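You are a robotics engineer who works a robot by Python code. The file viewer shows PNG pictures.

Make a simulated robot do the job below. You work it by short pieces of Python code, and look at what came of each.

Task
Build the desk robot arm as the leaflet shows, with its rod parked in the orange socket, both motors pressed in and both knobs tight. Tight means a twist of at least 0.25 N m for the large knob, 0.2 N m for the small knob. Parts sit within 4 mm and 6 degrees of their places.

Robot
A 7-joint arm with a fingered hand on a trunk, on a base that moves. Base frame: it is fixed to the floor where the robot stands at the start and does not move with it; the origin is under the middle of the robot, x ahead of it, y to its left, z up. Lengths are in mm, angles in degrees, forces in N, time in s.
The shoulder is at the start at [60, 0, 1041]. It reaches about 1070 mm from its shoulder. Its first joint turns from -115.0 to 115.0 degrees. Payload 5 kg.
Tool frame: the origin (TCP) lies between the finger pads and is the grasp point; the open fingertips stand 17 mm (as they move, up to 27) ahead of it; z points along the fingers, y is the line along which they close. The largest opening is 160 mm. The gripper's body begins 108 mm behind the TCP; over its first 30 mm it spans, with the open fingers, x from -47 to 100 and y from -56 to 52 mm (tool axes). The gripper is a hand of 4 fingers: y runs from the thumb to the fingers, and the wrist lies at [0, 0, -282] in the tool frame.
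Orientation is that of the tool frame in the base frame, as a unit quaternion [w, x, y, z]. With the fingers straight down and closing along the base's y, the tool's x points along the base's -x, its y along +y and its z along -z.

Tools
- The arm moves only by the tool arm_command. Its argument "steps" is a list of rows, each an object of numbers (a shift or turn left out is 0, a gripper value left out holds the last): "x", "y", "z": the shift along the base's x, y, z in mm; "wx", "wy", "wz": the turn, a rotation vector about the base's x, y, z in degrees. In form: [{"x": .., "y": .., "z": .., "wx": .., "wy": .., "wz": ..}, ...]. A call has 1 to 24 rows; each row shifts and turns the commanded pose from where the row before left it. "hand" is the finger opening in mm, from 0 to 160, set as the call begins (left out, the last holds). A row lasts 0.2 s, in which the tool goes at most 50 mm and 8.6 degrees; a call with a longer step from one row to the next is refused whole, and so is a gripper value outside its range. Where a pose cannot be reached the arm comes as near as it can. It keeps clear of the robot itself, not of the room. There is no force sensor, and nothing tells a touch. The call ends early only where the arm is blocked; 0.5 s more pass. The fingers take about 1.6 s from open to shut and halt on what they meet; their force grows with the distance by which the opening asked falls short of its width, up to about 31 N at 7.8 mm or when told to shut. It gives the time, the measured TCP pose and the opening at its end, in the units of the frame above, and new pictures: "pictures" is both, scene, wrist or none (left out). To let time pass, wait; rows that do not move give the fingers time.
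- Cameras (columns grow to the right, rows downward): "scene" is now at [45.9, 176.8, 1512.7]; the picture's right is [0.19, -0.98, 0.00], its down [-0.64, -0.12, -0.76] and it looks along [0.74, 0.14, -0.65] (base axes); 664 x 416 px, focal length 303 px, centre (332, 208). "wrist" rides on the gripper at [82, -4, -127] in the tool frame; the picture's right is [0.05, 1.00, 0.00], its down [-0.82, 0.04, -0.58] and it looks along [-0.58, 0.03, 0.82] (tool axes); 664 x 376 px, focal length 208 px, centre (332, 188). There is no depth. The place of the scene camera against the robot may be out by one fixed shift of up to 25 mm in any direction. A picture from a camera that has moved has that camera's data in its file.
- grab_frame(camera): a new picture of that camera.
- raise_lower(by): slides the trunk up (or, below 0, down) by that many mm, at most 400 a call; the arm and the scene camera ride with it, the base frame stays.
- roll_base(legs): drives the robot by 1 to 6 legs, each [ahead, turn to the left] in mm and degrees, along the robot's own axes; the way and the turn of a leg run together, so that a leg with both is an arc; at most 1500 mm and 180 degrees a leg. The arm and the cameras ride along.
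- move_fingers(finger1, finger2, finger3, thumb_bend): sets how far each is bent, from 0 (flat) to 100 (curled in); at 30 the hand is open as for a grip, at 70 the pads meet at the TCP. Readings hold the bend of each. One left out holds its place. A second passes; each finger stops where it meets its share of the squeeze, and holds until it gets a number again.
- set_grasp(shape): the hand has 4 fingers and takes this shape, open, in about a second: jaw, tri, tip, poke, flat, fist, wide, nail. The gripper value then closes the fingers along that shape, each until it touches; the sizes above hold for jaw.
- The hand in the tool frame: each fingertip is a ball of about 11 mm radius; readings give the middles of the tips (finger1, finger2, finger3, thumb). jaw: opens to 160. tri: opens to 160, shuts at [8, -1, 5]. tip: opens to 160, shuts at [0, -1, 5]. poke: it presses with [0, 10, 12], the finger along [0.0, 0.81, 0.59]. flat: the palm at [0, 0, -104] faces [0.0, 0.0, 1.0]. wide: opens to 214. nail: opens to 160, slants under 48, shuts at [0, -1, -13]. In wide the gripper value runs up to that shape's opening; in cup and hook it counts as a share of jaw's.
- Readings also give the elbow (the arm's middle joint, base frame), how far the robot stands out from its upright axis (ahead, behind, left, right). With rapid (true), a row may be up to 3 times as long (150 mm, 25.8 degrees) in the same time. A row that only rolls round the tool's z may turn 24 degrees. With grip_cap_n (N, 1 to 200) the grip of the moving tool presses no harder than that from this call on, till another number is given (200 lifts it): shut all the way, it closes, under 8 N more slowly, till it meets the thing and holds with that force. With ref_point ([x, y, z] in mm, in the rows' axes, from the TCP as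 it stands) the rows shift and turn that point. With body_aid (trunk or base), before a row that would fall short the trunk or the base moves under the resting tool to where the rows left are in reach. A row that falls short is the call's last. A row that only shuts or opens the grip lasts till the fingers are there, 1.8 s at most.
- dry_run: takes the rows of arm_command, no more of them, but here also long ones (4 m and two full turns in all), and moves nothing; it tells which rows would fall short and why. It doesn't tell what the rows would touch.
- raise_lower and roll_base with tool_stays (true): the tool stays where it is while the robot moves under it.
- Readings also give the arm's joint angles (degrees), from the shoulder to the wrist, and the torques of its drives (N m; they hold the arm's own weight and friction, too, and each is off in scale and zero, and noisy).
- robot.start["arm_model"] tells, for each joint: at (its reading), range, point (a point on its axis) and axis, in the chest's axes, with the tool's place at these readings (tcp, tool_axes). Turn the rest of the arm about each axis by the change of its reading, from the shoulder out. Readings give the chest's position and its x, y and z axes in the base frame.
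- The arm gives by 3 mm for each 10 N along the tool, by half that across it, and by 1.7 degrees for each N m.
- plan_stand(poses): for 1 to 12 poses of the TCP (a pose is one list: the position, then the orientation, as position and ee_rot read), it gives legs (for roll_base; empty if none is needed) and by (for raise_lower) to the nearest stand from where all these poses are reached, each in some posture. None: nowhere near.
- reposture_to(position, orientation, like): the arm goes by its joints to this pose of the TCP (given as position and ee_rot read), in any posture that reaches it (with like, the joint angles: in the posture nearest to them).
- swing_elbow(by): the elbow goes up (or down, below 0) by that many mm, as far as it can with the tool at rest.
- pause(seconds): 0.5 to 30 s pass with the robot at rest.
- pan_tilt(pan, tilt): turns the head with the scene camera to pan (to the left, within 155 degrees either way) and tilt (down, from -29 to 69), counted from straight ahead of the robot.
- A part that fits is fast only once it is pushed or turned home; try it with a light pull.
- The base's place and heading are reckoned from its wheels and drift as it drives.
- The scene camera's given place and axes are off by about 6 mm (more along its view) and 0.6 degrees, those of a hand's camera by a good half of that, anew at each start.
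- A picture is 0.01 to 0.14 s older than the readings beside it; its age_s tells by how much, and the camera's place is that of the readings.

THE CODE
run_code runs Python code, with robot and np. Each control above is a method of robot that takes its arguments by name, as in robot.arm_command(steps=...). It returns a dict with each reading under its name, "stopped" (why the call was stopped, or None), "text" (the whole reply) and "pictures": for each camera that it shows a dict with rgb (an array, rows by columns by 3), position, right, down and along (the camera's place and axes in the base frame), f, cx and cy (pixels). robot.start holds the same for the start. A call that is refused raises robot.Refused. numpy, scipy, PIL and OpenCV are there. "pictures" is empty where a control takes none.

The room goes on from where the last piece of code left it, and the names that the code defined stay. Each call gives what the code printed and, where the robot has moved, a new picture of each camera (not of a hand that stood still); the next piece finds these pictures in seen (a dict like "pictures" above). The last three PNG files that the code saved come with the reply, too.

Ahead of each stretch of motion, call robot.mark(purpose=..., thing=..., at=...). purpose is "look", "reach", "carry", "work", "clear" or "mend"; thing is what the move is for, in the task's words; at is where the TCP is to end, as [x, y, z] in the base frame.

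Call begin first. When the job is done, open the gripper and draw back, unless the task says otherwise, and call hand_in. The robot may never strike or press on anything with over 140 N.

Request:
begin()

```text
The code runs in /workdir/runs/start0.
time_s: 0.0
position: [503.7, -163.1, 994.4]
ee_rot: [-0.001, -0.001, 1.0, 0.0]
opening: 159.9
shape: jaw
bend: [30.0, 30.0, 30.0, 30.0]
fingertips: [[29.3, 90.1, 6.7], [0.6, 89.6, 6.7], [-29.8, 90.4, 7.0], [0.0, -91.5, 4.7]]
joint angles: [24.2, 9.6, 4.3, 107.0, -21.7, 74.9, -130.6]
joint torques: [-0.5, -17.69, -0.46, -10.23, 0.08, 0.0, 0.07]
elbow: [155.8, -39.3, 1415.2]
trunk travel left (down, up): [-650.0, 340.0]
robot x, y, heading: [1.2, -1.5, -0.0]
stands out: [569.0, 302.0, 345.0, 345.0]
chest position: [-0.9, 1.0, 1040.3]
chest axes: [[1.0, 0.0, 0.0], [0.0, 1.0, 0.0], [0.0, 0.0, 1.0]]
head pan, tilt: [10.8, 40.9]
at 0 s; pictures: scene, wrist
```

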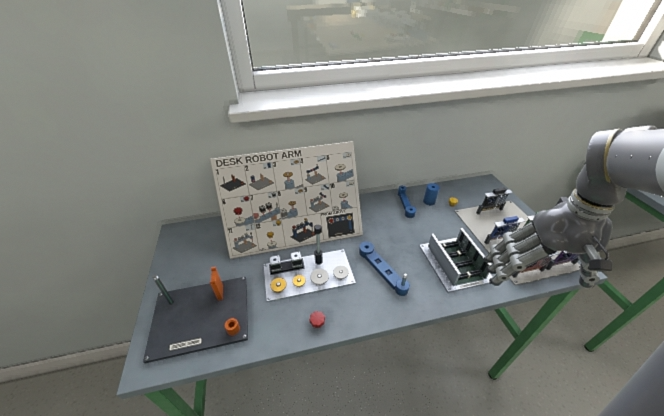

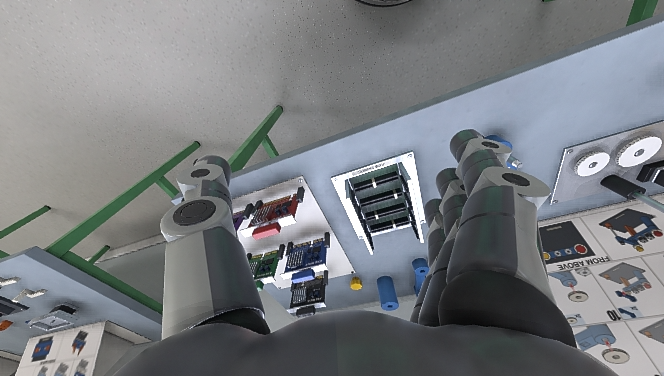

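```python
import numpy as np, cv2, json
from PIL import Image
print(robot.start.keys())
for k,v in robot.start.items():
    if k not in ('pictures',): print(k, v)
s=robot.start['pictures']['scene']
print({k:v for k,v in s.items() if k!='rgb'})
def crop(p,box,scale,name):
    im=Image.fromarray(p['rgb']).crop(box)
    im=im.resize((int(im.width*scale),int(im.height*scale)),Image.LANCZOS)
    im.save(name)
crop(s,(200,130,380,270),7,'leaf.png')
crop(s,(130,170,480,380),4,'parts.png')
```

```text
dict_keys(['stopped', 'text', 'time_s', 'position', 'ee_rot', 'opening', 'shape', 'bend', 'fingertips', 'joint angles', 'joint torques', 'elbow', 'trunk travel left (down, up)', 'robot x, y, heading', 'stands out', 'chest position', 'chest axes', 'head pan, tilt', 'pictures', 'arm_model'])
stopped None
text time_s: 0.0
position: [503.7, -163.1, 994.4]
ee_rot: [-0.001, -0.001, 1.0, 0.0]
opening: 159.9
shape: jaw
bend: [30.0, 30.0, 30.0, 30.0]
fingertips: [[29.3, 90.1, 6.7], [0.6, 89.6, 6.7], [-29.8, 90.4, 7.0], [0.0, -91.5, 4.7]]
joint angles: [24.2, 9.6, 4.3, 107.0, -21.7, 74.9, -130.6]
joint torques: [-0.5, -17.69, -0.46, -10.23, 0.08, 0.0, 0.07]
elbow: [155.8, -39.3, 1415.2]
trunk travel left (down, up): [-650.0, 340.0]
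robot x, y, heading: [1.2, -1.5, -0.0]
stands out: [569.0, 302.0, 345.0, 345.0]
chest position: [-0.9, 1.0, 1040.3]
chest axes: [[1.0, 0.0, 0.0], [0.0, 1.0, 0.0], [0.0, 0.0, 1.0]]
head pan, tilt: [10.8, 40.9]
time_s 0.0
position [503.7, -163.1, 994.4]
ee_rot [-0.001, -0.001, 1.0, 0.0]
opening 159.9
shape jaw
bend [30.0, 30.0, 30.0, 30.0]
fingertips [[29.3, 90.1, 6.7], [0.6, 89.6, 6.7], [-29.8, 90.4, 7.0], [0.0, -91.5, 4.7]]
joint angles [24.2, 9.6, 4.3, 107.0, -21.7, 74.9, -130.6]
joint torques [-0.5, -17.69, -0.46, -10.23, 0.08, 0.0, 0.07]
elbow [155.8, -39.3, 1415.2]
trunk travel left (down, up) [-650.0, 340.0]
robot x, y, heading [1.2, -1.5, -0.0]
stands out [569.0, 302.0, 345.0, 345.0]
chest position [-0.9, 1.0, 1040.3]
chest axes [[1.0, 0.0, 0.0], [0.0, 1.0, 0.0], [0.0, 0.0, 1.0]]
head pan, tilt [10.8, 40.9]
arm_model {'at': [24.17, 9.56, 4.28, 106.95, -21.71, 74.86, -130.55], 'range': [[-112.0, 112.0], [-18.0, 155.0], [-147.0, 147.0], [2.0, 147.0], [-164.0, 164.0], [-164.0, 164.0], [-172.0, 172.0]], 'point': [[60.0, 0.0, -99.9], [60.0, 0.0, 0.1], [77.5, -7.9, 114.5], [155.2, -39.5, 375.0], [277.7, -83.7, 354.3], [503.2, -164.0, 235.2], [503.2, -163.9, 165.1]], 'axis': [[0.0, 0.0, -1.0], [0.4095, 0.9123, 0.0], [0.1514, -0.068, 0.9861], [0.3411, 0.9399, 0.0124], [0.8433, -0.3002, -0.4459], [0.5632, 0.6581, -0.4997], [0.0004, 0.0004, -1.0]], 'slides': [False, False, False, False, False, False, False], 'tcp': [503.3, -163.9, -46.6], 'tool_axes': [[-1.0, 0.0, -0.0004], [0.0, 1.0, 0.0004], [0.0004, 0.0004, -1.0]]}
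{'position': array([  45.9,  176.8, 1512.7]), 'right': array([ 0.1876, -0.9822,  0.    ]), 'down': array([-0.6425, -0.1227, -0.7564]), 'along': array([ 0.743 ,  0.1419, -0.6541]), 'f': 303.0, 'cx': 332.0, 'cy': 208.0, 'age_s': 0.034}
at 0 s; pictures: leaf.png, parts.png
```

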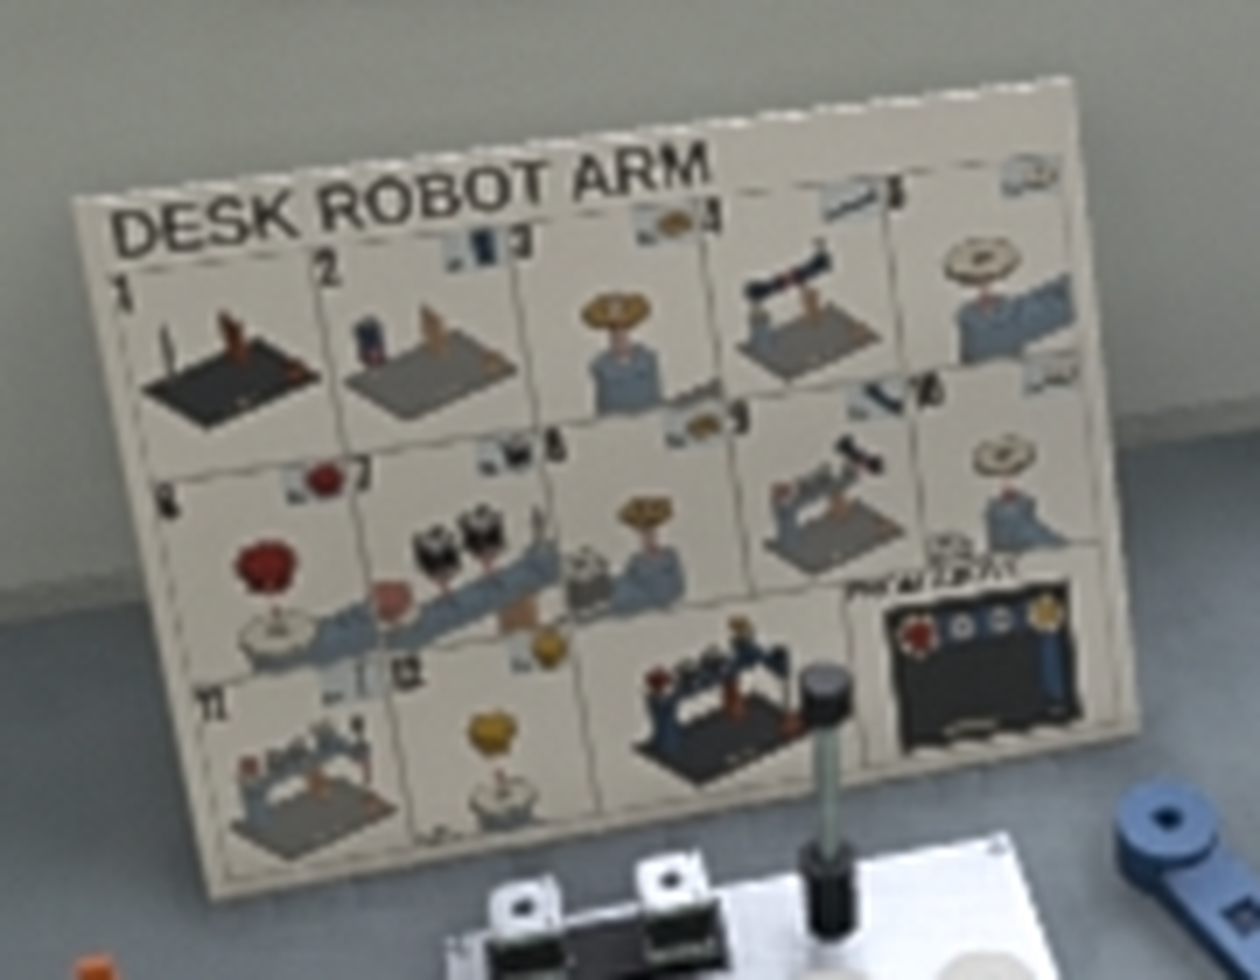

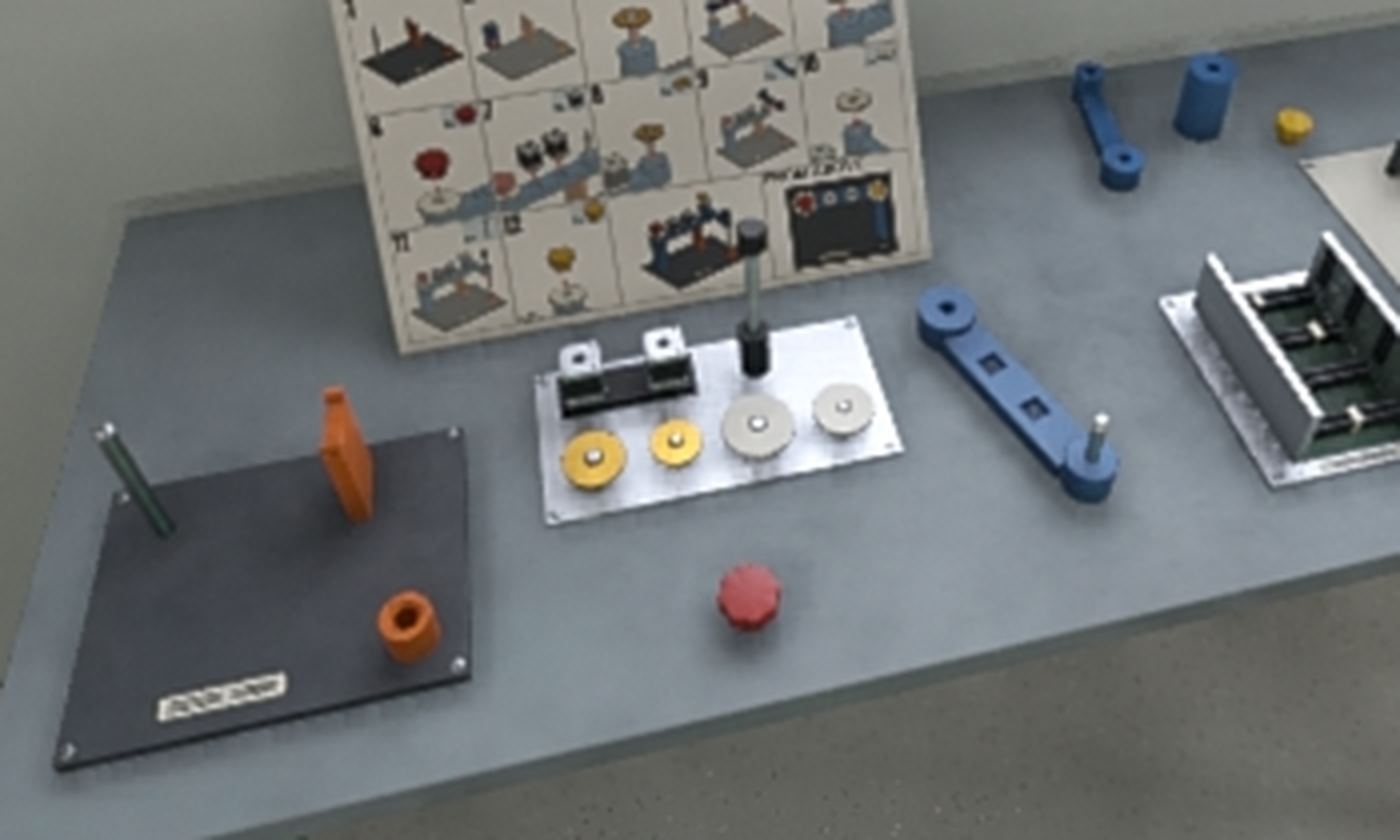

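```python
w=robot.start['pictures']['wrist']
print({k:v for k,v in w.items() if k!='rgb'})
def ray(p,u,v):
    d=np.array(p['along'])+np.array(p['right'])*(u-p['cx'])/p['f']+np.array(p['down'])*(v-p['cy'])/p['f']
    return np.array(p['position'],float), d/np.linalg.norm(d)
def onz(p,u,v,z):
    o,d=ray(p,u,v); return o+d*(z-o[2])/d[2]
def proj(p,X):
    X=np.atleast_2d(np.array(X,float))-np.array(p['position'])
    a=X@np.array(p['along'])
    return np.stack([p['cx']+p['f']*(X@np.array(p['right']))/a,p['cy']+p['f']*(X@np.array(p['down']))/a],1)
def tri(obs):
    A=np.zeros((3,3));b=np.zeros(3)
    for p,u,v in obs:
        o,d=ray(p,u,v);M=np.eye(3)-np.outer(d,d);A+=M;b+=M@o
    X=np.linalg.solve(A,b)
    return X,[np.round(proj(p,X)[0]-[u,v],1) for p,u,v in obs]
from PIL import ImageDraw
def zoom(p,box,scale,name,pts=None,grid=10,img=None):
    rgb=p['rgb'] if img is None else img
    x0,y0,x1,y1=[int(round(b)) for b in box]
    im=Image.fromarray(np.clip(rgb,0,255).astype(np.uint8)).crop((x0,y0,x1,y1))
    im=im.resize((int(im.width*scale),int(im.height*scale)),Image.BICUBIC)
    d=ImageDraw.Draw(im)
    if grid:
        for x in range((x0//grid+1)*grid,x1,grid):
            X=(x-x0+.5)*scale; d.line([X,0,X,8],fill=(255,255,0)); d.text((X+2,8),str(x),fill=(255,255,0))
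        for y in range((y0//grid+1)*grid,y1,grid):
            Y=(y-y0+.5)*scale; d.line([0,Y,8,Y],fill=(255,255,0)); d.text((10,Y-5),str(y),fill=(255,255,0))
    if pts is not None:
        for u,v in pts:
            X=(u-x0+.5)*scale;Y=(v-y0+.5)*scale
            d.ellipse([X-1.5,Y-1.5,X+1.5,Y+1.5],fill=(255,0,255))
    im.save(name)
print(tri([(s,453,200),(w,356,283)]))
print(tri([(s,340.5,271.5),(w,593,163)]))
print(tri([(s,319.5,276),(w,640,153)]))
print(tri([(s,420,245),(w,412,152)]))
print(tri([(s,449,291),(w,412,152)]))
print(tri([(s,420,245),(w,426,243)]))
zoom(w,(330,110,664,376),4,'w.png',grid=20)
```

```text
{'position': array([ 422. , -166.8, 1122.3]), 'right': array([-5.130e-02,  9.987e-01, -1.000e-04]), 'down': array([0.8162, 0.0419, 0.5762]), 'along': array([ 0.5755,  0.0295, -0.8173]), 'f': 208.3, 'cx': 332.0, 'cy': 188.0, 'age_s': 0.034}
(array([925.47517014, -82.40894285, 834.88396527]), [array([-1.1,  2.1]), array([-0.9,  3.3])])
(array([557.96690186, 250.70721851, 832.90637673]), [array([0. , 0.4]), array([0.1, 0.6])])
(array([534.94468367, 304.90057057, 833.58421103]), [array([-0. , -0.6]), array([-0.2, -1. ])])
(array([609.21343196,   7.41275994, 844.71049997]), [array([11.1, 22.8]), array([20.8, 36.1])])
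(array([553.45473226, -37.84539334, 830.12320153]), [array([-0.1, -0.3]), array([-0.1, -0.4])])
(array([713.02205719,  30.13347453, 846.25133024]), [array([ 1.6, -5.9]), array([ 0.9, -9.7])])
at 0 s; pictures: w.png
```

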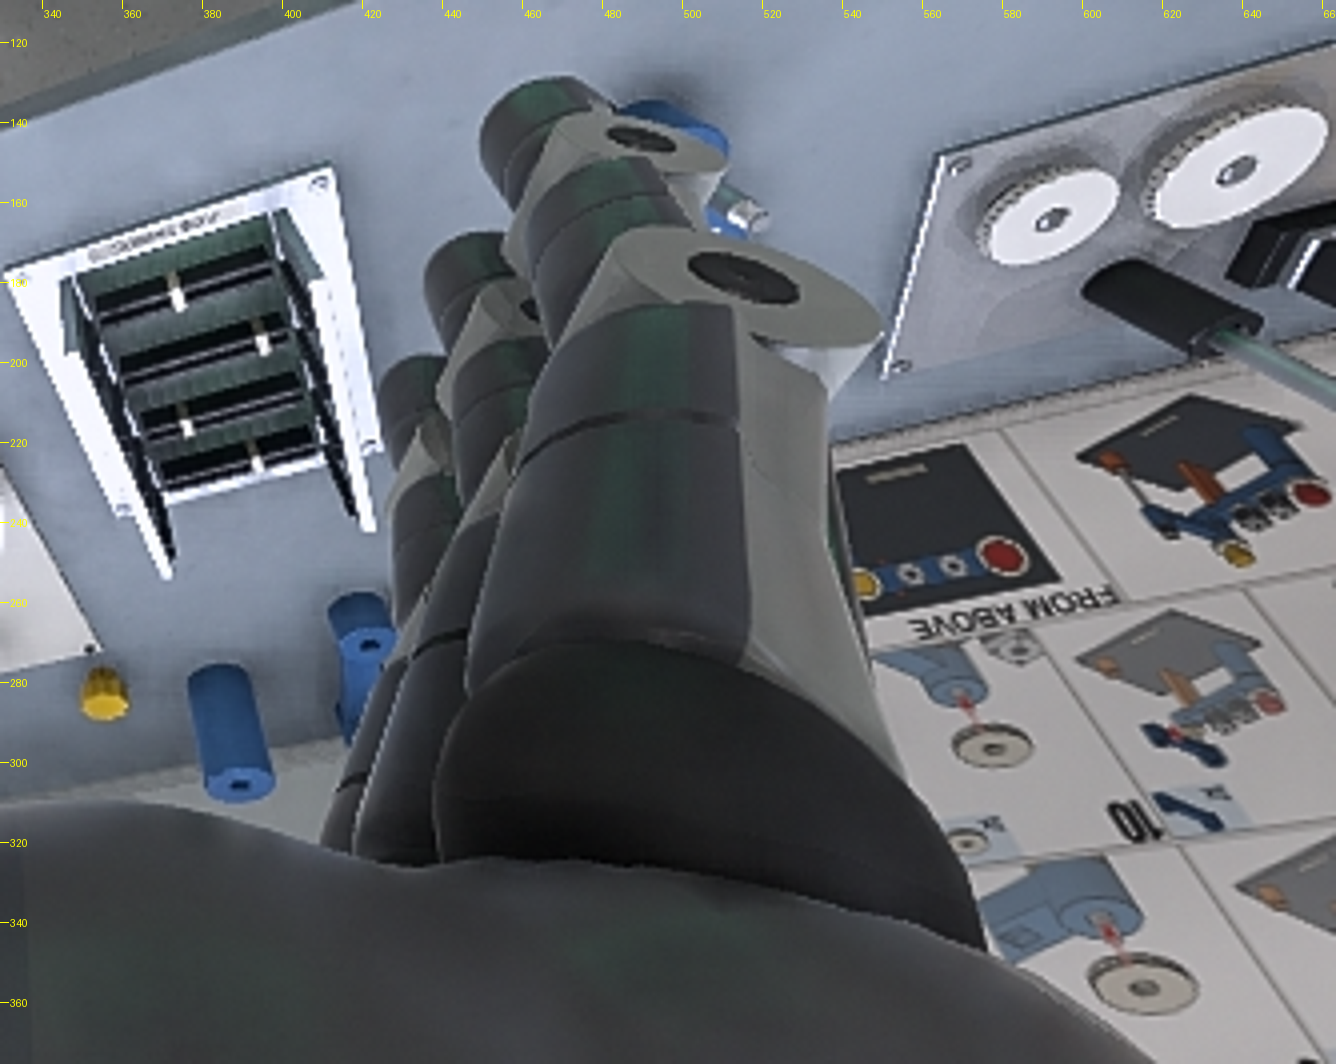

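```python
Z=820
for n,(u,v,z) in dict(tableFL=(118,393,Z),tableFR=(560,293,Z),tableBL=(162,224,Z),tableBR=(495,174,Z),baseFL=(144,361,Z+6),baseFR=(247.5,339,Z+6),baseBR=(246,277,Z+6),baseBL=(158,293,Z+6),post=(171,303,Z+6),rest=(219,299,Z+6),socket=(232,331,Z+6),redknob=(317,319,Z+20),trayFL=(266,301,Z),trayFR=(355,283,Z),trayBR=(344,249,Z),y1=(278.5,284,Z+15),y2=(299,280,Z+15),w1=(319.5,276,Z+15),w2=(340.5,271.5,Z+15),rodbase=(319,262,Z),armA=(366.5,247,Z+25),armB=(403,286,Z+25),foreA=(402,188,Z+25),foreB=(410,210,Z+25),cyl=(430,202,Z),yk=(453,201,Z+15),leafBL=(230,258,Z),leafBR=(362,235,Z)).items():
    print(n,np.round(onz(s,u,v,z)))
ims=[robot.grab_frame(camera='scene') for i in range(3)]
print(ims[0].keys())
print(ims[0]['text'])
```

```text
tableFL [181. 649. 820.]
tableFR [ 609. -328.  820.]
tableBL [649. 862. 820.]
tableBR [1161. -277.  820.]
baseFL [246. 634. 826.]
baseFR [335. 431. 826.]
baseBR [498. 503. 826.]
baseBL [407. 709. 826.]
post [386. 659. 826.]
rest [420. 544. 826.]
socket [346. 474. 826.]
redknob [406. 282. 840.]
trayFL [441. 425. 820.]
trayFR [538. 207. 820.]
trayBR [653. 256. 820.]
y1 [487. 405. 835.]
y2 [509. 355. 835.]
w1 [532. 304. 835.]
w2 [558. 251. 835.]
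rodbase [591. 319. 820.]
armA [652. 189. 845.]
armB [535.  83. 845.]
foreA [962.  92. 845.]
foreB [843.  64. 845.]
cyl [931. -11. 820.]
yk [932. -87. 835.]
leafBL [556. 579. 820.]
leafBR [722. 209. 820.]
dict_keys(['stopped', 'text', 'taken', 'pictures'])
taken
at 0 s; pictures: none, as the robot has not moved
```

```python
from scipy.spatial.transform import Rotation as Rot
import pickle, time
LOG=[]  # all pictures with readings
def keep(r,tag):
    d={k:v for k,v in r.items() if k!='text'}
    d['tag']=tag; LOG.append(d); return len(LOG)-1
keep(robot.start,'start')
def Rdown(yaw):  # yaw: turn about base z from 'closing along +y'
    return Rot.from_euler('z',yaw,degrees=True)*Rot.from_matrix(np.array([[-1,0,0],[0,1,0],[0,0,-1.]]).T)
def quat(R):
    q=R.as_quat(); return [float(q[3]),float(q[0]),float(q[1]),float(q[2])]
def Rq(q): return Rot.from_quat([q[1],q[2],q[3],q[0]])
poses=[[931,-11,870]+quat(Rdown(0)),[932,-87,840]+quat(Rdown(0)),[902,78,840]+quat(Rdown(-10)),[386,659,980]+quat(Rdown(24)),[386,659,880]+quat(Rdown(24)),[406,282,840]+quat(Rdown(24)),[346,474,1050]+quat(Rdown(24)),[931,-11,960]+quat(Rdown(0))]
r=robot.plan_stand(poses=poses); print(r)
robot.mark(purpose='look',thing='room between the robot and the table',at=[503.7,-163.1,994.4])
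r=robot.pan_tilt(pan=15,tilt=66); keep(r,'headdown'); print(r['text'])
```

```text
{'stopped': None, 'text': 'legs: [[0.0, 14.0], [309.2, 0.0], [0.0, -29.0]]\nby: 300.0', 'legs': [[0.0, 14.0], [309.2, 0.0], [0.0, -29.0]], 'by': 300.0, 'pictures': {}}
time_s: 1.3
position: [503.7, -163.1, 994.5]
ee_rot: [-0.001, -0.001, 1.0, 0.0]
opening: 159.9
shape: jaw
bend: [30.0, 30.0, 30.0, 30.0]
fingertips: [[29.3, 90.1, 6.7], [0.6, 89.6, 6.7], [-29.8, 90.4, 7.0], [0.0, -91.5, 4.7]]
joint angles: [24.2, 9.6, 4.3, 107.0, -21.7, 74.9, -130.6]
joint torques: [-0.16, -17.67, -0.34, -10.39, 0.08, -0.1, 0.05]
elbow: [155.8, -39.3, 1415.2]
trunk travel left (down, up): [-650.0, 340.0]
robot x, y, heading: [1.2, -1.5, -0.0]
stands out: [569.0, 302.0, 345.0, 345.0]
chest position: [-0.8, 1.0, 1040.3]
chest axes: [[1.0, 0.0, -0.0001], [0.0, 1.0, 0.0], [0.0001, 0.0, 1.0]]
head pan, tilt: [15.0, 66.0]
at 1 s; pictures: scene, wrist
```

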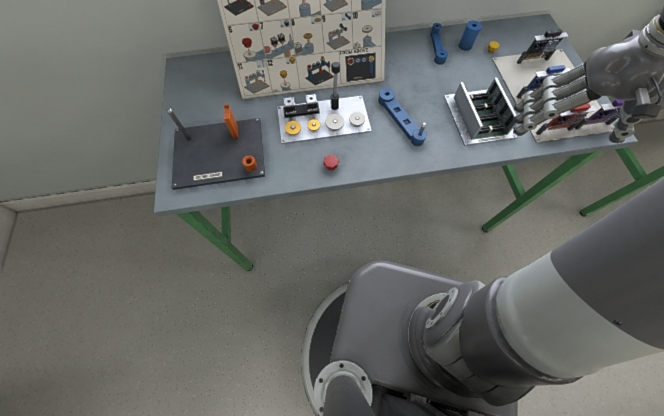

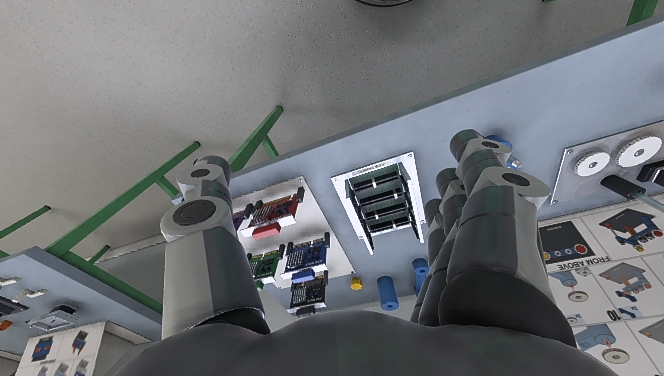

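```python
s2=r['pictures']['scene']
print({k:v for k,v in s2.items() if k!='rgb'})
for z in (700,800,850,900):
    print(z,[np.round(onz(s2,u,v,z)) for u,v in [(365,264),(385,261),(470,283),(350,285),(333,355)]])
A=onz(s2,154,211,820);B=onz(s2,636,140,820);print(A,B)
tv=(A-B);tv/=np.linalg.norm(tv);nv=np.array([tv[1],-tv[0],0]);print(nv,np.degrees(np.arctan2(nv[1],nv[0])),A@nv)
def uv(X): return np.round([X@nv,X@tv,X[2]],1)
print('back',uv(onz(s2,166,55,820)),uv(onz(s2,550,14,820)))
def onu(p,u,v,U):
    o,d=ray(p,u,v);return o+d*(U-o@nv)/(d@nv)
for U in (880,900,920,960):
    print(U,[uv(onu(s,u,v,U)) for u,v in [(229,112),(231,121),(239,93),(660,66),(660,78)]])
print('legs',[uv(onz(s2,u,v,0)) for u,v in [(250,268),(485,230)]])
zoom(s2,(210,0,400,145),7,'a.png',grid=20)
zoom(s2,(370,0,560,160),6,'b.png',grid=20)
zoom(s2,(160,90,290,200),8,'c.png',grid=20)
```

```text
{'position': array([   9.5,  175.2, 1472.6]), 'right': array([ 0.2584, -0.966 ,  0.    ]), 'down': array([-0.8828, -0.2361, -0.406 ]), 'along': array([ 0.3923,  0.1049, -0.9139]), 'f': 303.0, 'cx': 332.0, 'cy': 208.0, 'age_s': 0.028}
700 [array([211., 141., 700.]), array([232.,  93., 700.]), array([ 231., -125.,  700.]), array([149., 166., 700.]), array([-15., 166., 700.])]
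800 [array([184., 145., 800.]), array([203., 103., 800.]), array([203., -86., 800.]), array([131., 167., 800.]), array([-12., 167., 800.])]
850 [array([171., 148., 850.]), array([188., 109., 850.]), array([188., -66., 850.]), array([122., 168., 850.]), array([-10., 168., 850.])]
900 [array([158., 150., 900.]), array([174., 114., 900.]), array([174., -47., 900.]), array([113., 168., 900.]), array([ -9., 169., 900.])]
[174.27106034 651.57387679 820.        ] [ 683.42685042 -468.2925302   820.        ]
[0.91032801 0.41388756 0.        ] 24.44928049428706 428.3221510261313
back [951.9 521.5 820. ] [ 938.6 -715.5  820. ]
880 [array([ 880. ,  219.6, 1200.8]), array([ 880. ,  219.7, 1177.2]), array([ 880. ,  186.7, 1245. ]), array([  880. , -1139.2,  1218. ]), array([  880. , -1175.9,  1177.7])]
900 [array([ 900. ,  221.6, 1192.7]), array([ 900. ,  221.8, 1168.4]), array([ 900. ,  187.9, 1238. ]), array([  900. , -1172.7,  1210.3]), array([  900. , -1210.3,  1168.9])]
920 [array([ 920. ,  223.6, 1184.5]), array([ 920. ,  223.8, 1159.6]), array([ 920. ,  189.1, 1231. ]), array([  920. , -1206.2,  1202.6]), array([  920. , -1244.8,  1160.2])]
960 [array([ 960. ,  227.7, 1168.2]), array([ 960. ,  227.9, 1142.1]), array([ 960. ,  191.4, 1217. ]), array([  960. , -1273.2,  1187.2]), array([  960. , -1313.7,  1142.7])]
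legs [array([476., 496.,   0.]), array([ 474.5, -709.2,    0. ])]
at 1 s; pictures: a.png, b.png, c.png
```

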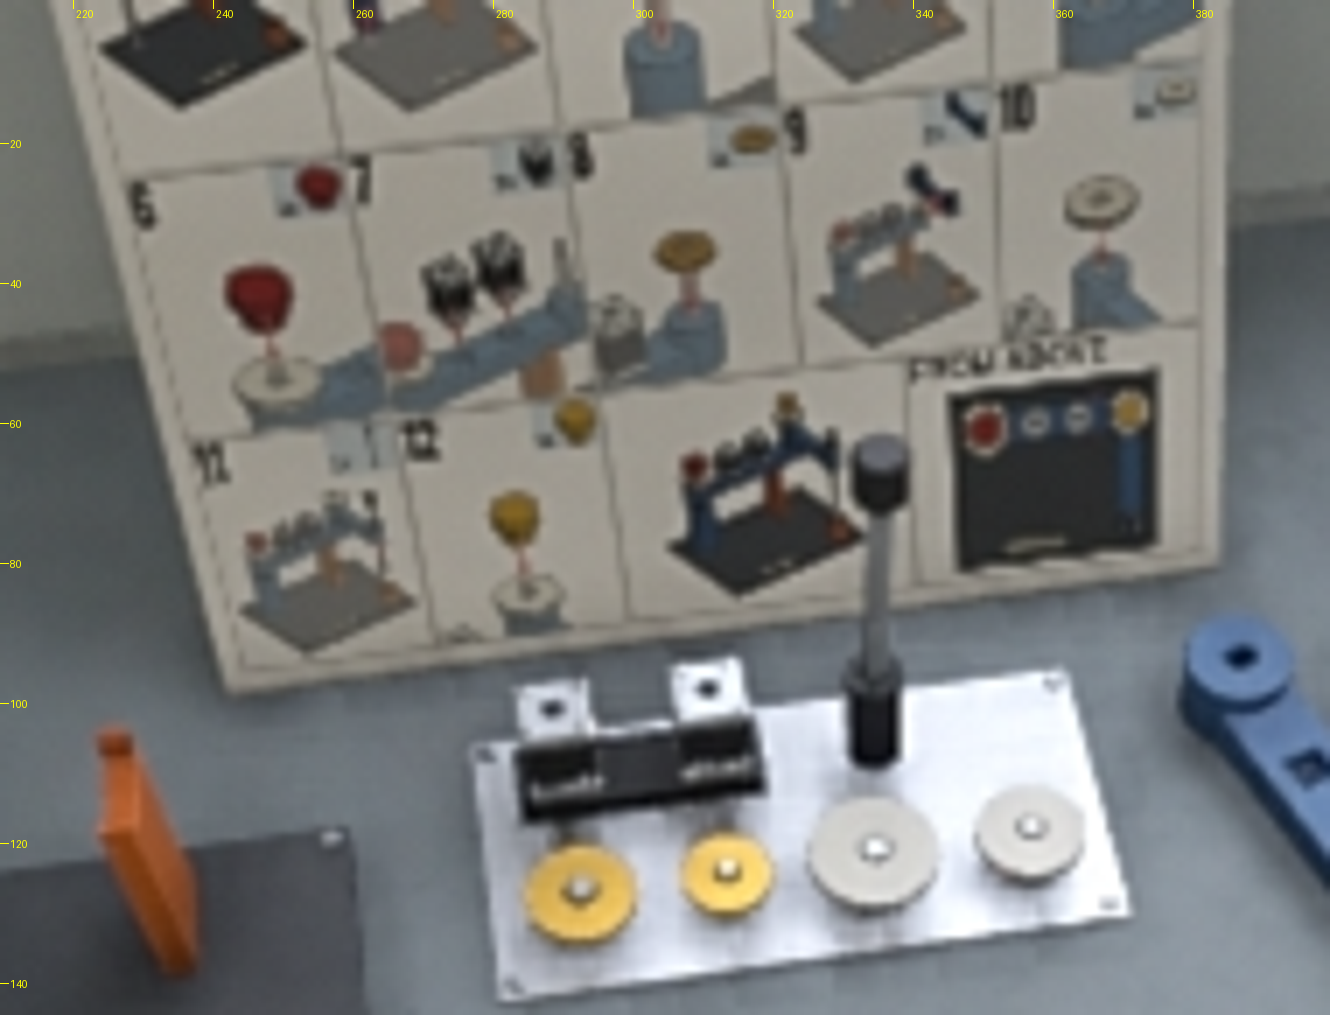

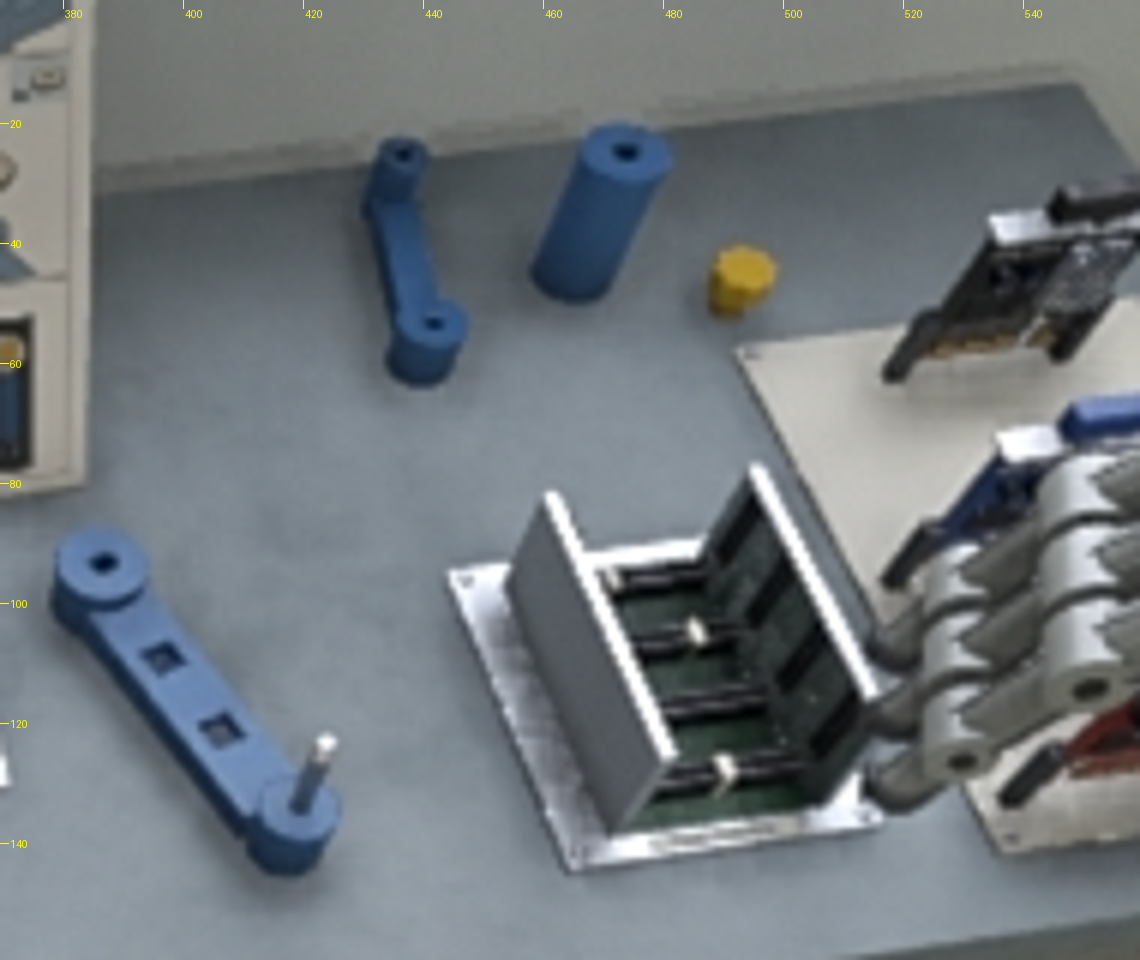

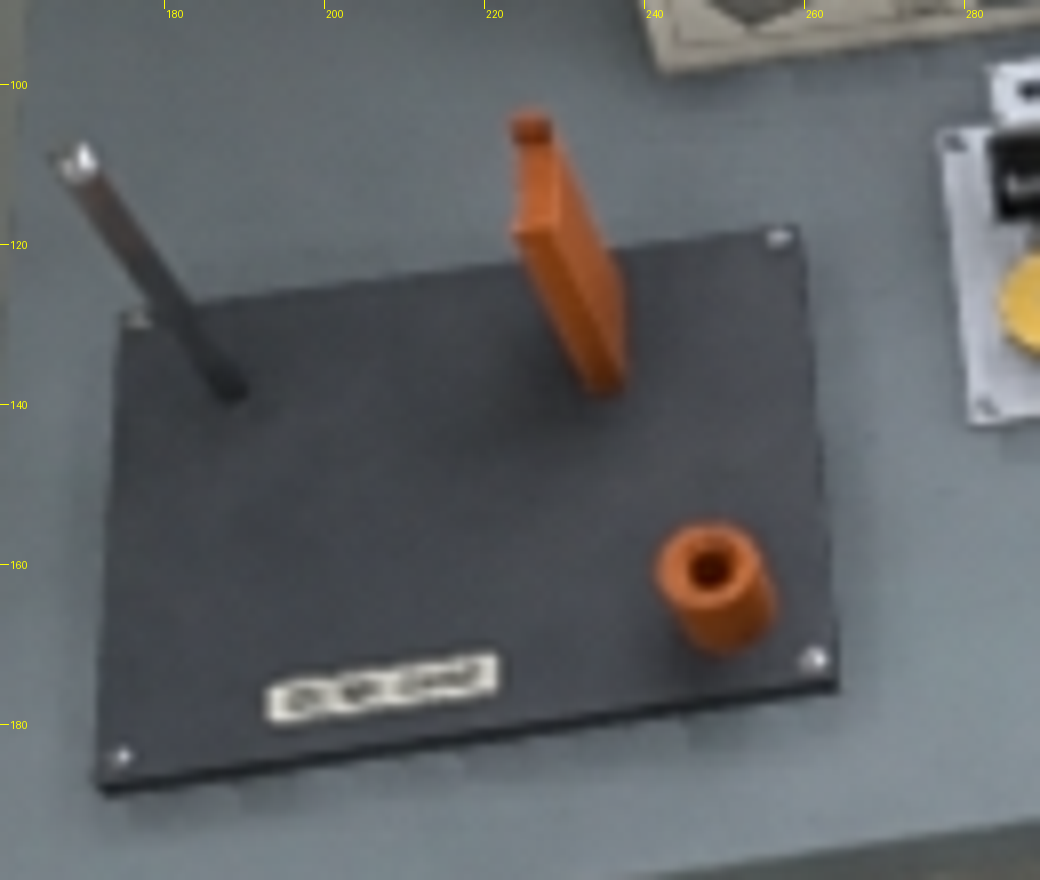

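```python
print('edge by wrist',uv(onz(w,332,140.5,820)),uv(onz(w,418,110,820)),uv(onz(w,660,19,820)))
AM=robot.start['arm_model']
P0=np.array(AM['point']);AX=np.array(AM['axis']);AX/=np.linalg.norm(AX,axis=1)[:,None];Q0=np.array(AM['at']);RNG=np.array(AM['range'])
def fk(q,all_=False):
    R=np.eye(3);t=np.zeros(3);pts=[]
    for i in range(7):
        pts.append(R@P0[i]+t)
        Ri=Rot.from_rotvec(AX[i]*np.radians(q[i]-Q0[i])).as_matrix()
        t=R@(P0[i]-Ri@P0[i])+t;R=R@Ri
    p=R@np.array(AM['tcp'])+t;Rt=R@np.array(AM['tool_axes']).T
    return (p,Rt,np.array(pts)) if all_ else (p,Rt)
from scipy.optimize import least_squares
def ik(p,R,q0,chest,head):
    Rc=Rot.from_euler('z',head,degrees=True)
    pl=Rc.inv().apply(np.array(p)-chest);Rl=(Rc.inv()*R).as_matrix()
    def f(q):
        a,b=fk(q);return np.r_[a-pl,200*Rot.from_matrix(b@Rl.T).as_rotvec(),0.02*(q[2]-0)]
    r=least_squares(f,np.clip(q0,RNG[:,0]+.1,RNG[:,1]-.1),bounds=(RNG[:,0],RNG[:,1]))
    return np.round(r.x),round(np.linalg.norm(r.fun[:6]),1)
for n,(p,yaw) in dict(col=([931,-11,880],24),yk=([932,-87,840],24),fore=([902,78,835],10),upper=([594,136,835],40),red=([406,282,840],24),post=([386,659,1020],24),post2=([386,659,880],24),sock=([346,474,1090],24),motor=([560,400,860],-66),wash=([487,405,835],24),washn=([487,405,835],-66)).items():
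    print(n,ik(p,Rdown(yaw),Q0,np.array([145,0,1041.]),25))
```

```text
edge by wrist [ 430.7 -372.1  820. ] [ 433.  -243.1  820. ] [431.9  25.6 820. ]
col (array([  28.,   56.,   -0.,   49.,  -26.,   89., -143.]), np.float64(0.0))
yk (array([  34.,   60.,   -0.,   48.,  -25.,   86., -148.]), np.float64(0.0))
fore (array([  21.,   53.,   -0.,   62.,  -22.,   77., -117.]), np.float64(0.0))
upper (array([   9.,   15.,    0.,  127.,  -11.,   44., -126.]), np.float64(0.0))
red (array([-26.,   5.,   0., 140., -10.,  40., -73.]), np.float64(0.0))
post (array([-49.,  37.,   0.,  62., -30.,  97., -70.]), np.float64(0.0))
post2 (array([-49.,  42.,   0.,  74., -21.,  75., -61.]), np.float64(0.0))
sock (array([-47.,   6.,   0.,  97., -27.,  92., -69.]), np.float64(0.0))
motor (array([-21.,  25.,  -0., 107., -15.,  56.,   7.]), np.float64(0.0))
wash (array([-28.,  23.,   0., 116., -13.,  49., -74.]), np.float64(0.0))
washn (array([-28.,  23.,   0., 116., -13.,  49.,  16.]), np.float64(0.0))
at 1 s; pictures: none, as the robot has not moved
```

```python
robot.mark(purpose='reach',thing='stand at the table, in reach of all parts of the desk robot arm',at=[670,65,994])
r=robot.pan_tilt(pan=3,tilt=55); keep(r,'head55')
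r=robot.roll_base(legs=[[145,0],[0,24.5]]); keep(r,'stand'); print(r['text'])
```

```text
time_s: 5.2
position: [670.6, 56.6, 994.3]
ee_rot: [0.0, -0.209, 0.978, 0.0]
opening: 159.9
shape: jaw
bend: [30.0, 30.0, 30.0, 30.0]
fingertips: [[30.0, 89.7, 5.6], [-0.3, 90.2, 6.1], [-29.7, 91.0, 5.9], [0.0, -91.5, 4.7]]
joint angles: [24.2, 9.5, 4.3, 107.0, -21.7, 74.9, -130.6]
joint torques: [0.34, -18.09, -0.36, -10.71, 0.13, 0.03, 0.07]
elbow: [304.3, 26.9, 1414.5]
trunk travel left (down, up): [-650.0, 340.0]
robot x, y, heading: [142.1, -2.7, 24.2]
stands out: [569.0, 302.0, 345.0, 345.0]
chest position: [143.0, -0.3, 1040.2]
chest axes: [[0.9125, 0.4091, 0.0], [-0.4091, 0.9125, -0.0002], [0.0, 0.0001, 1.0]]
head pan, tilt: [3.1, 55.1]
at 5 s; pictures: scene, wrist
```

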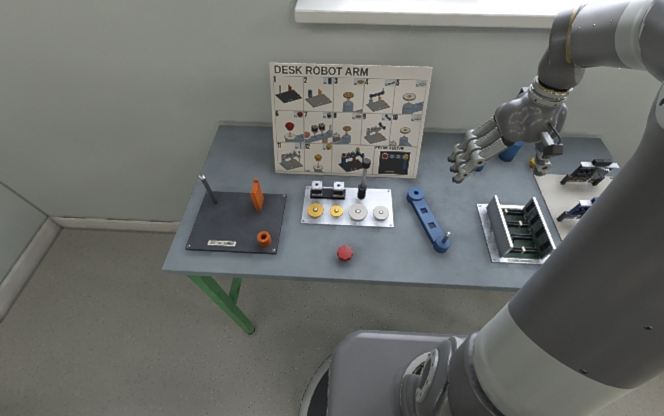

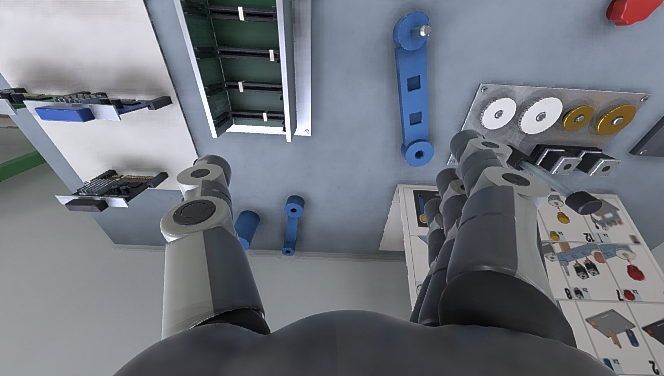

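```python
def grab(cam,n=6):
    ps=[robot.grab_frame(camera=cam)['pictures'][cam] for i in range(n)]
    p=dict(ps[-1]); p['rgb']=np.mean([q['rgb'].astype(np.float32) for q in ps],0)
    p['sd']=float(np.std(ps[0]['rgb'].astype(float)-ps[-1]['rgb'].astype(float)))
    return p
S={};W={}
S['stand']=grab('scene');W['stand']=grab('wrist')
for p in (S['stand'],W['stand']): print({k:v for k,v in p.items() if k!='rgb'})
zoom(S['stand'],(262,55,440,185),7,'a.png',grid=20)
zoom(W['stand'],(450,70,664,376),4,'b.png',grid=20)
zoom(W['stand'],(220,0,450,270),4,'c.png',grid=20)
```

```text
{'position': array([ 104.7,  159.9, 1488. ]), 'right': array([ 4.584e-01, -8.887e-01,  2.000e-04]), 'down': array([-0.7289, -0.3761, -0.5721]), 'along': array([ 0.5085,  0.2621, -0.8202]), 'f': 303.0, 'cx': 332.0, 'cy': 208.0, 'age_s': 0.013, 'sd': 1.102509711417503}
{'position': array([ 597.3,   20.2, 1121.5]), 'right': array([-4.573e-01,  8.893e-01, -7.000e-04]), 'down': array([0.7263, 0.3739, 0.5768]), 'along': array([ 0.5132,  0.2633, -0.8169]), 'f': 208.3, 'cx': 332.0, 'cy': 188.0, 'age_s': 0.013, 'sd': 1.6087068475929736}
at 5 s; pictures: a.png, b.png, c.png
```

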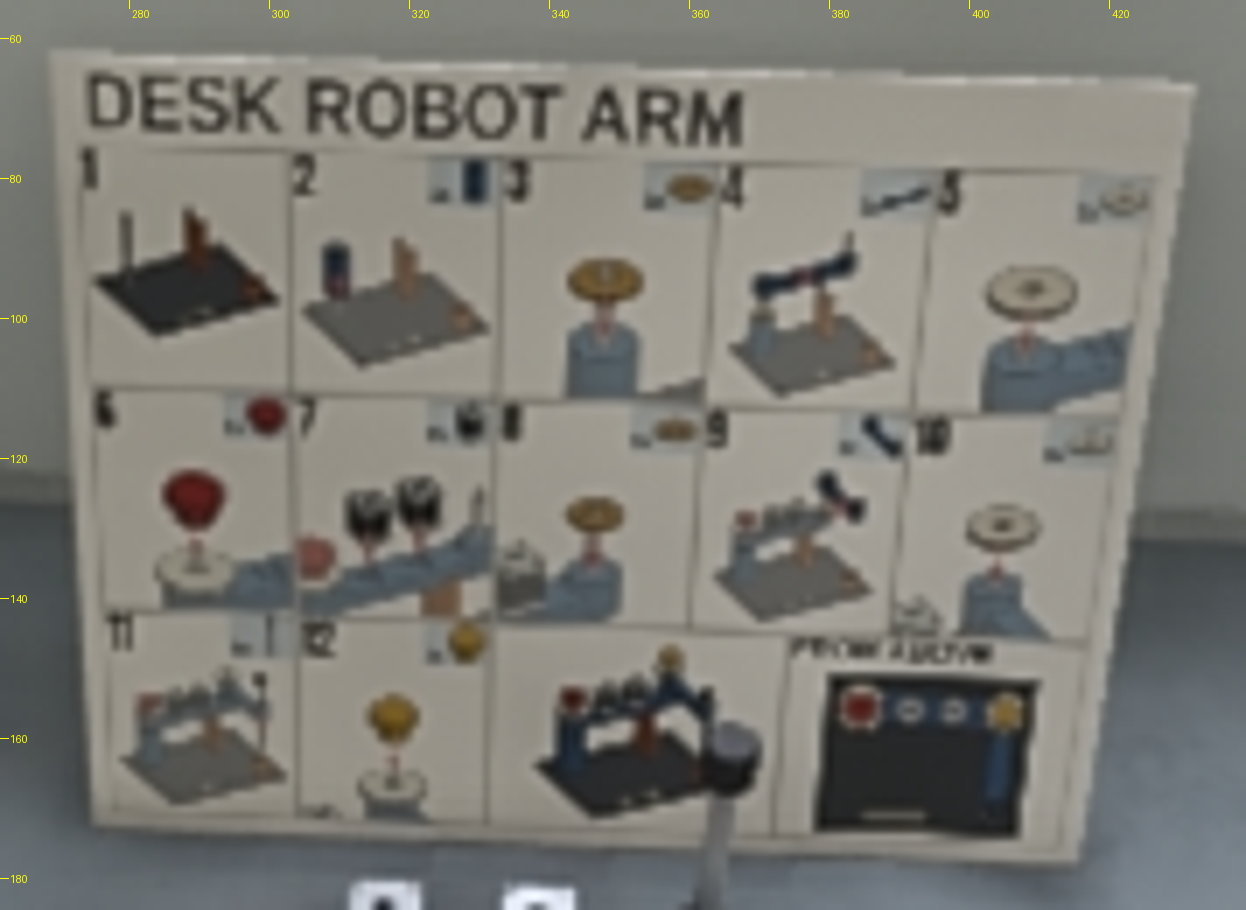

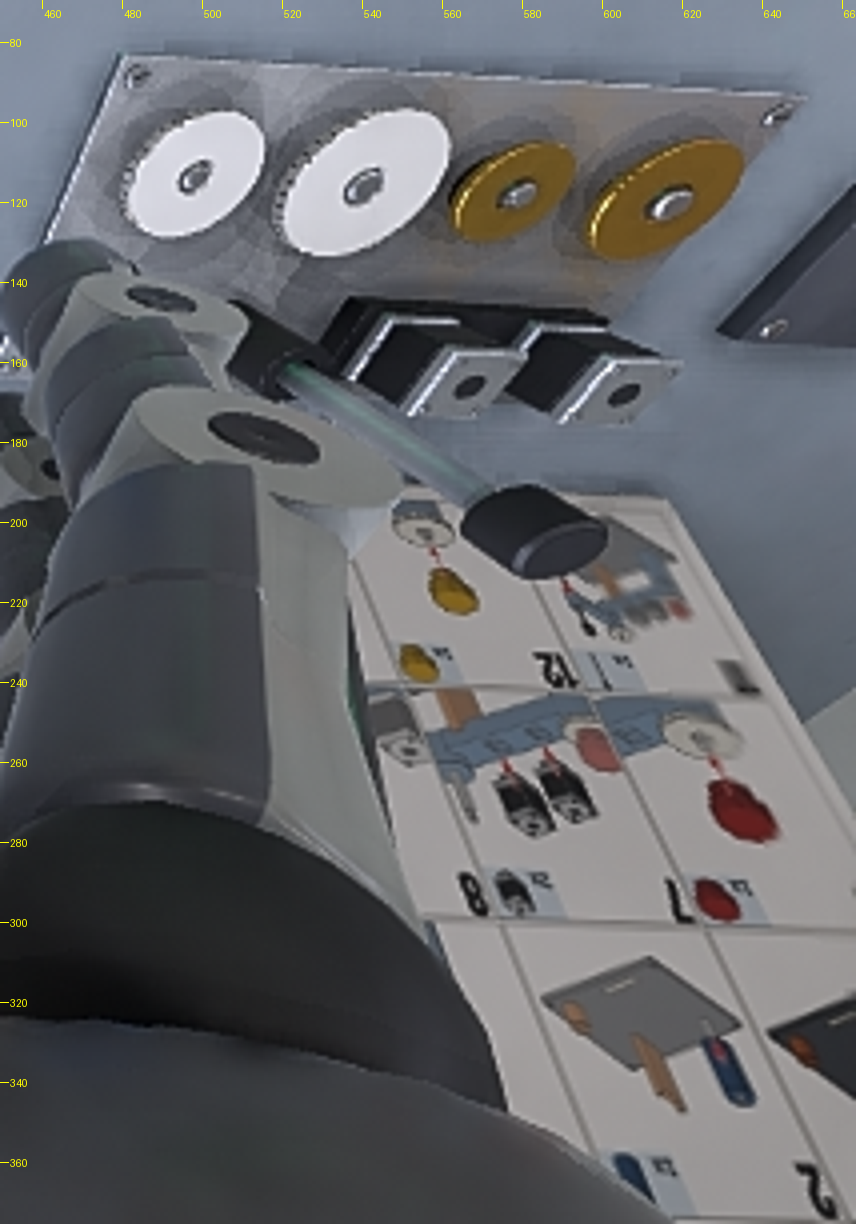

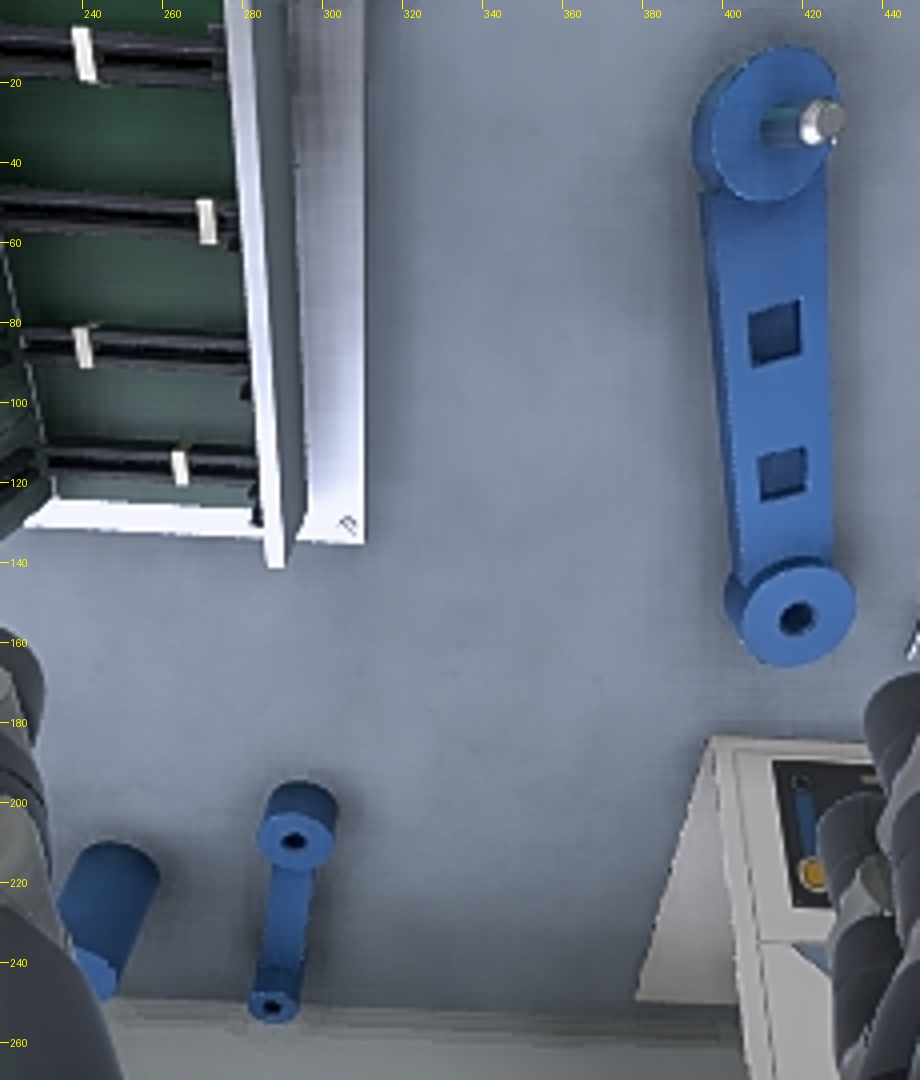

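```python
zoom(S['stand'],(180,165,300,260),10,'a.png',grid=10)
zoom(S['stand'],(295,150,460,270),8,'b.png',grid=10)
zoom(s2,(270,55,440,180),8,'c.png',grid=10)
```

```text
at 5 s; pictures: a.png, b.png, c.png
```

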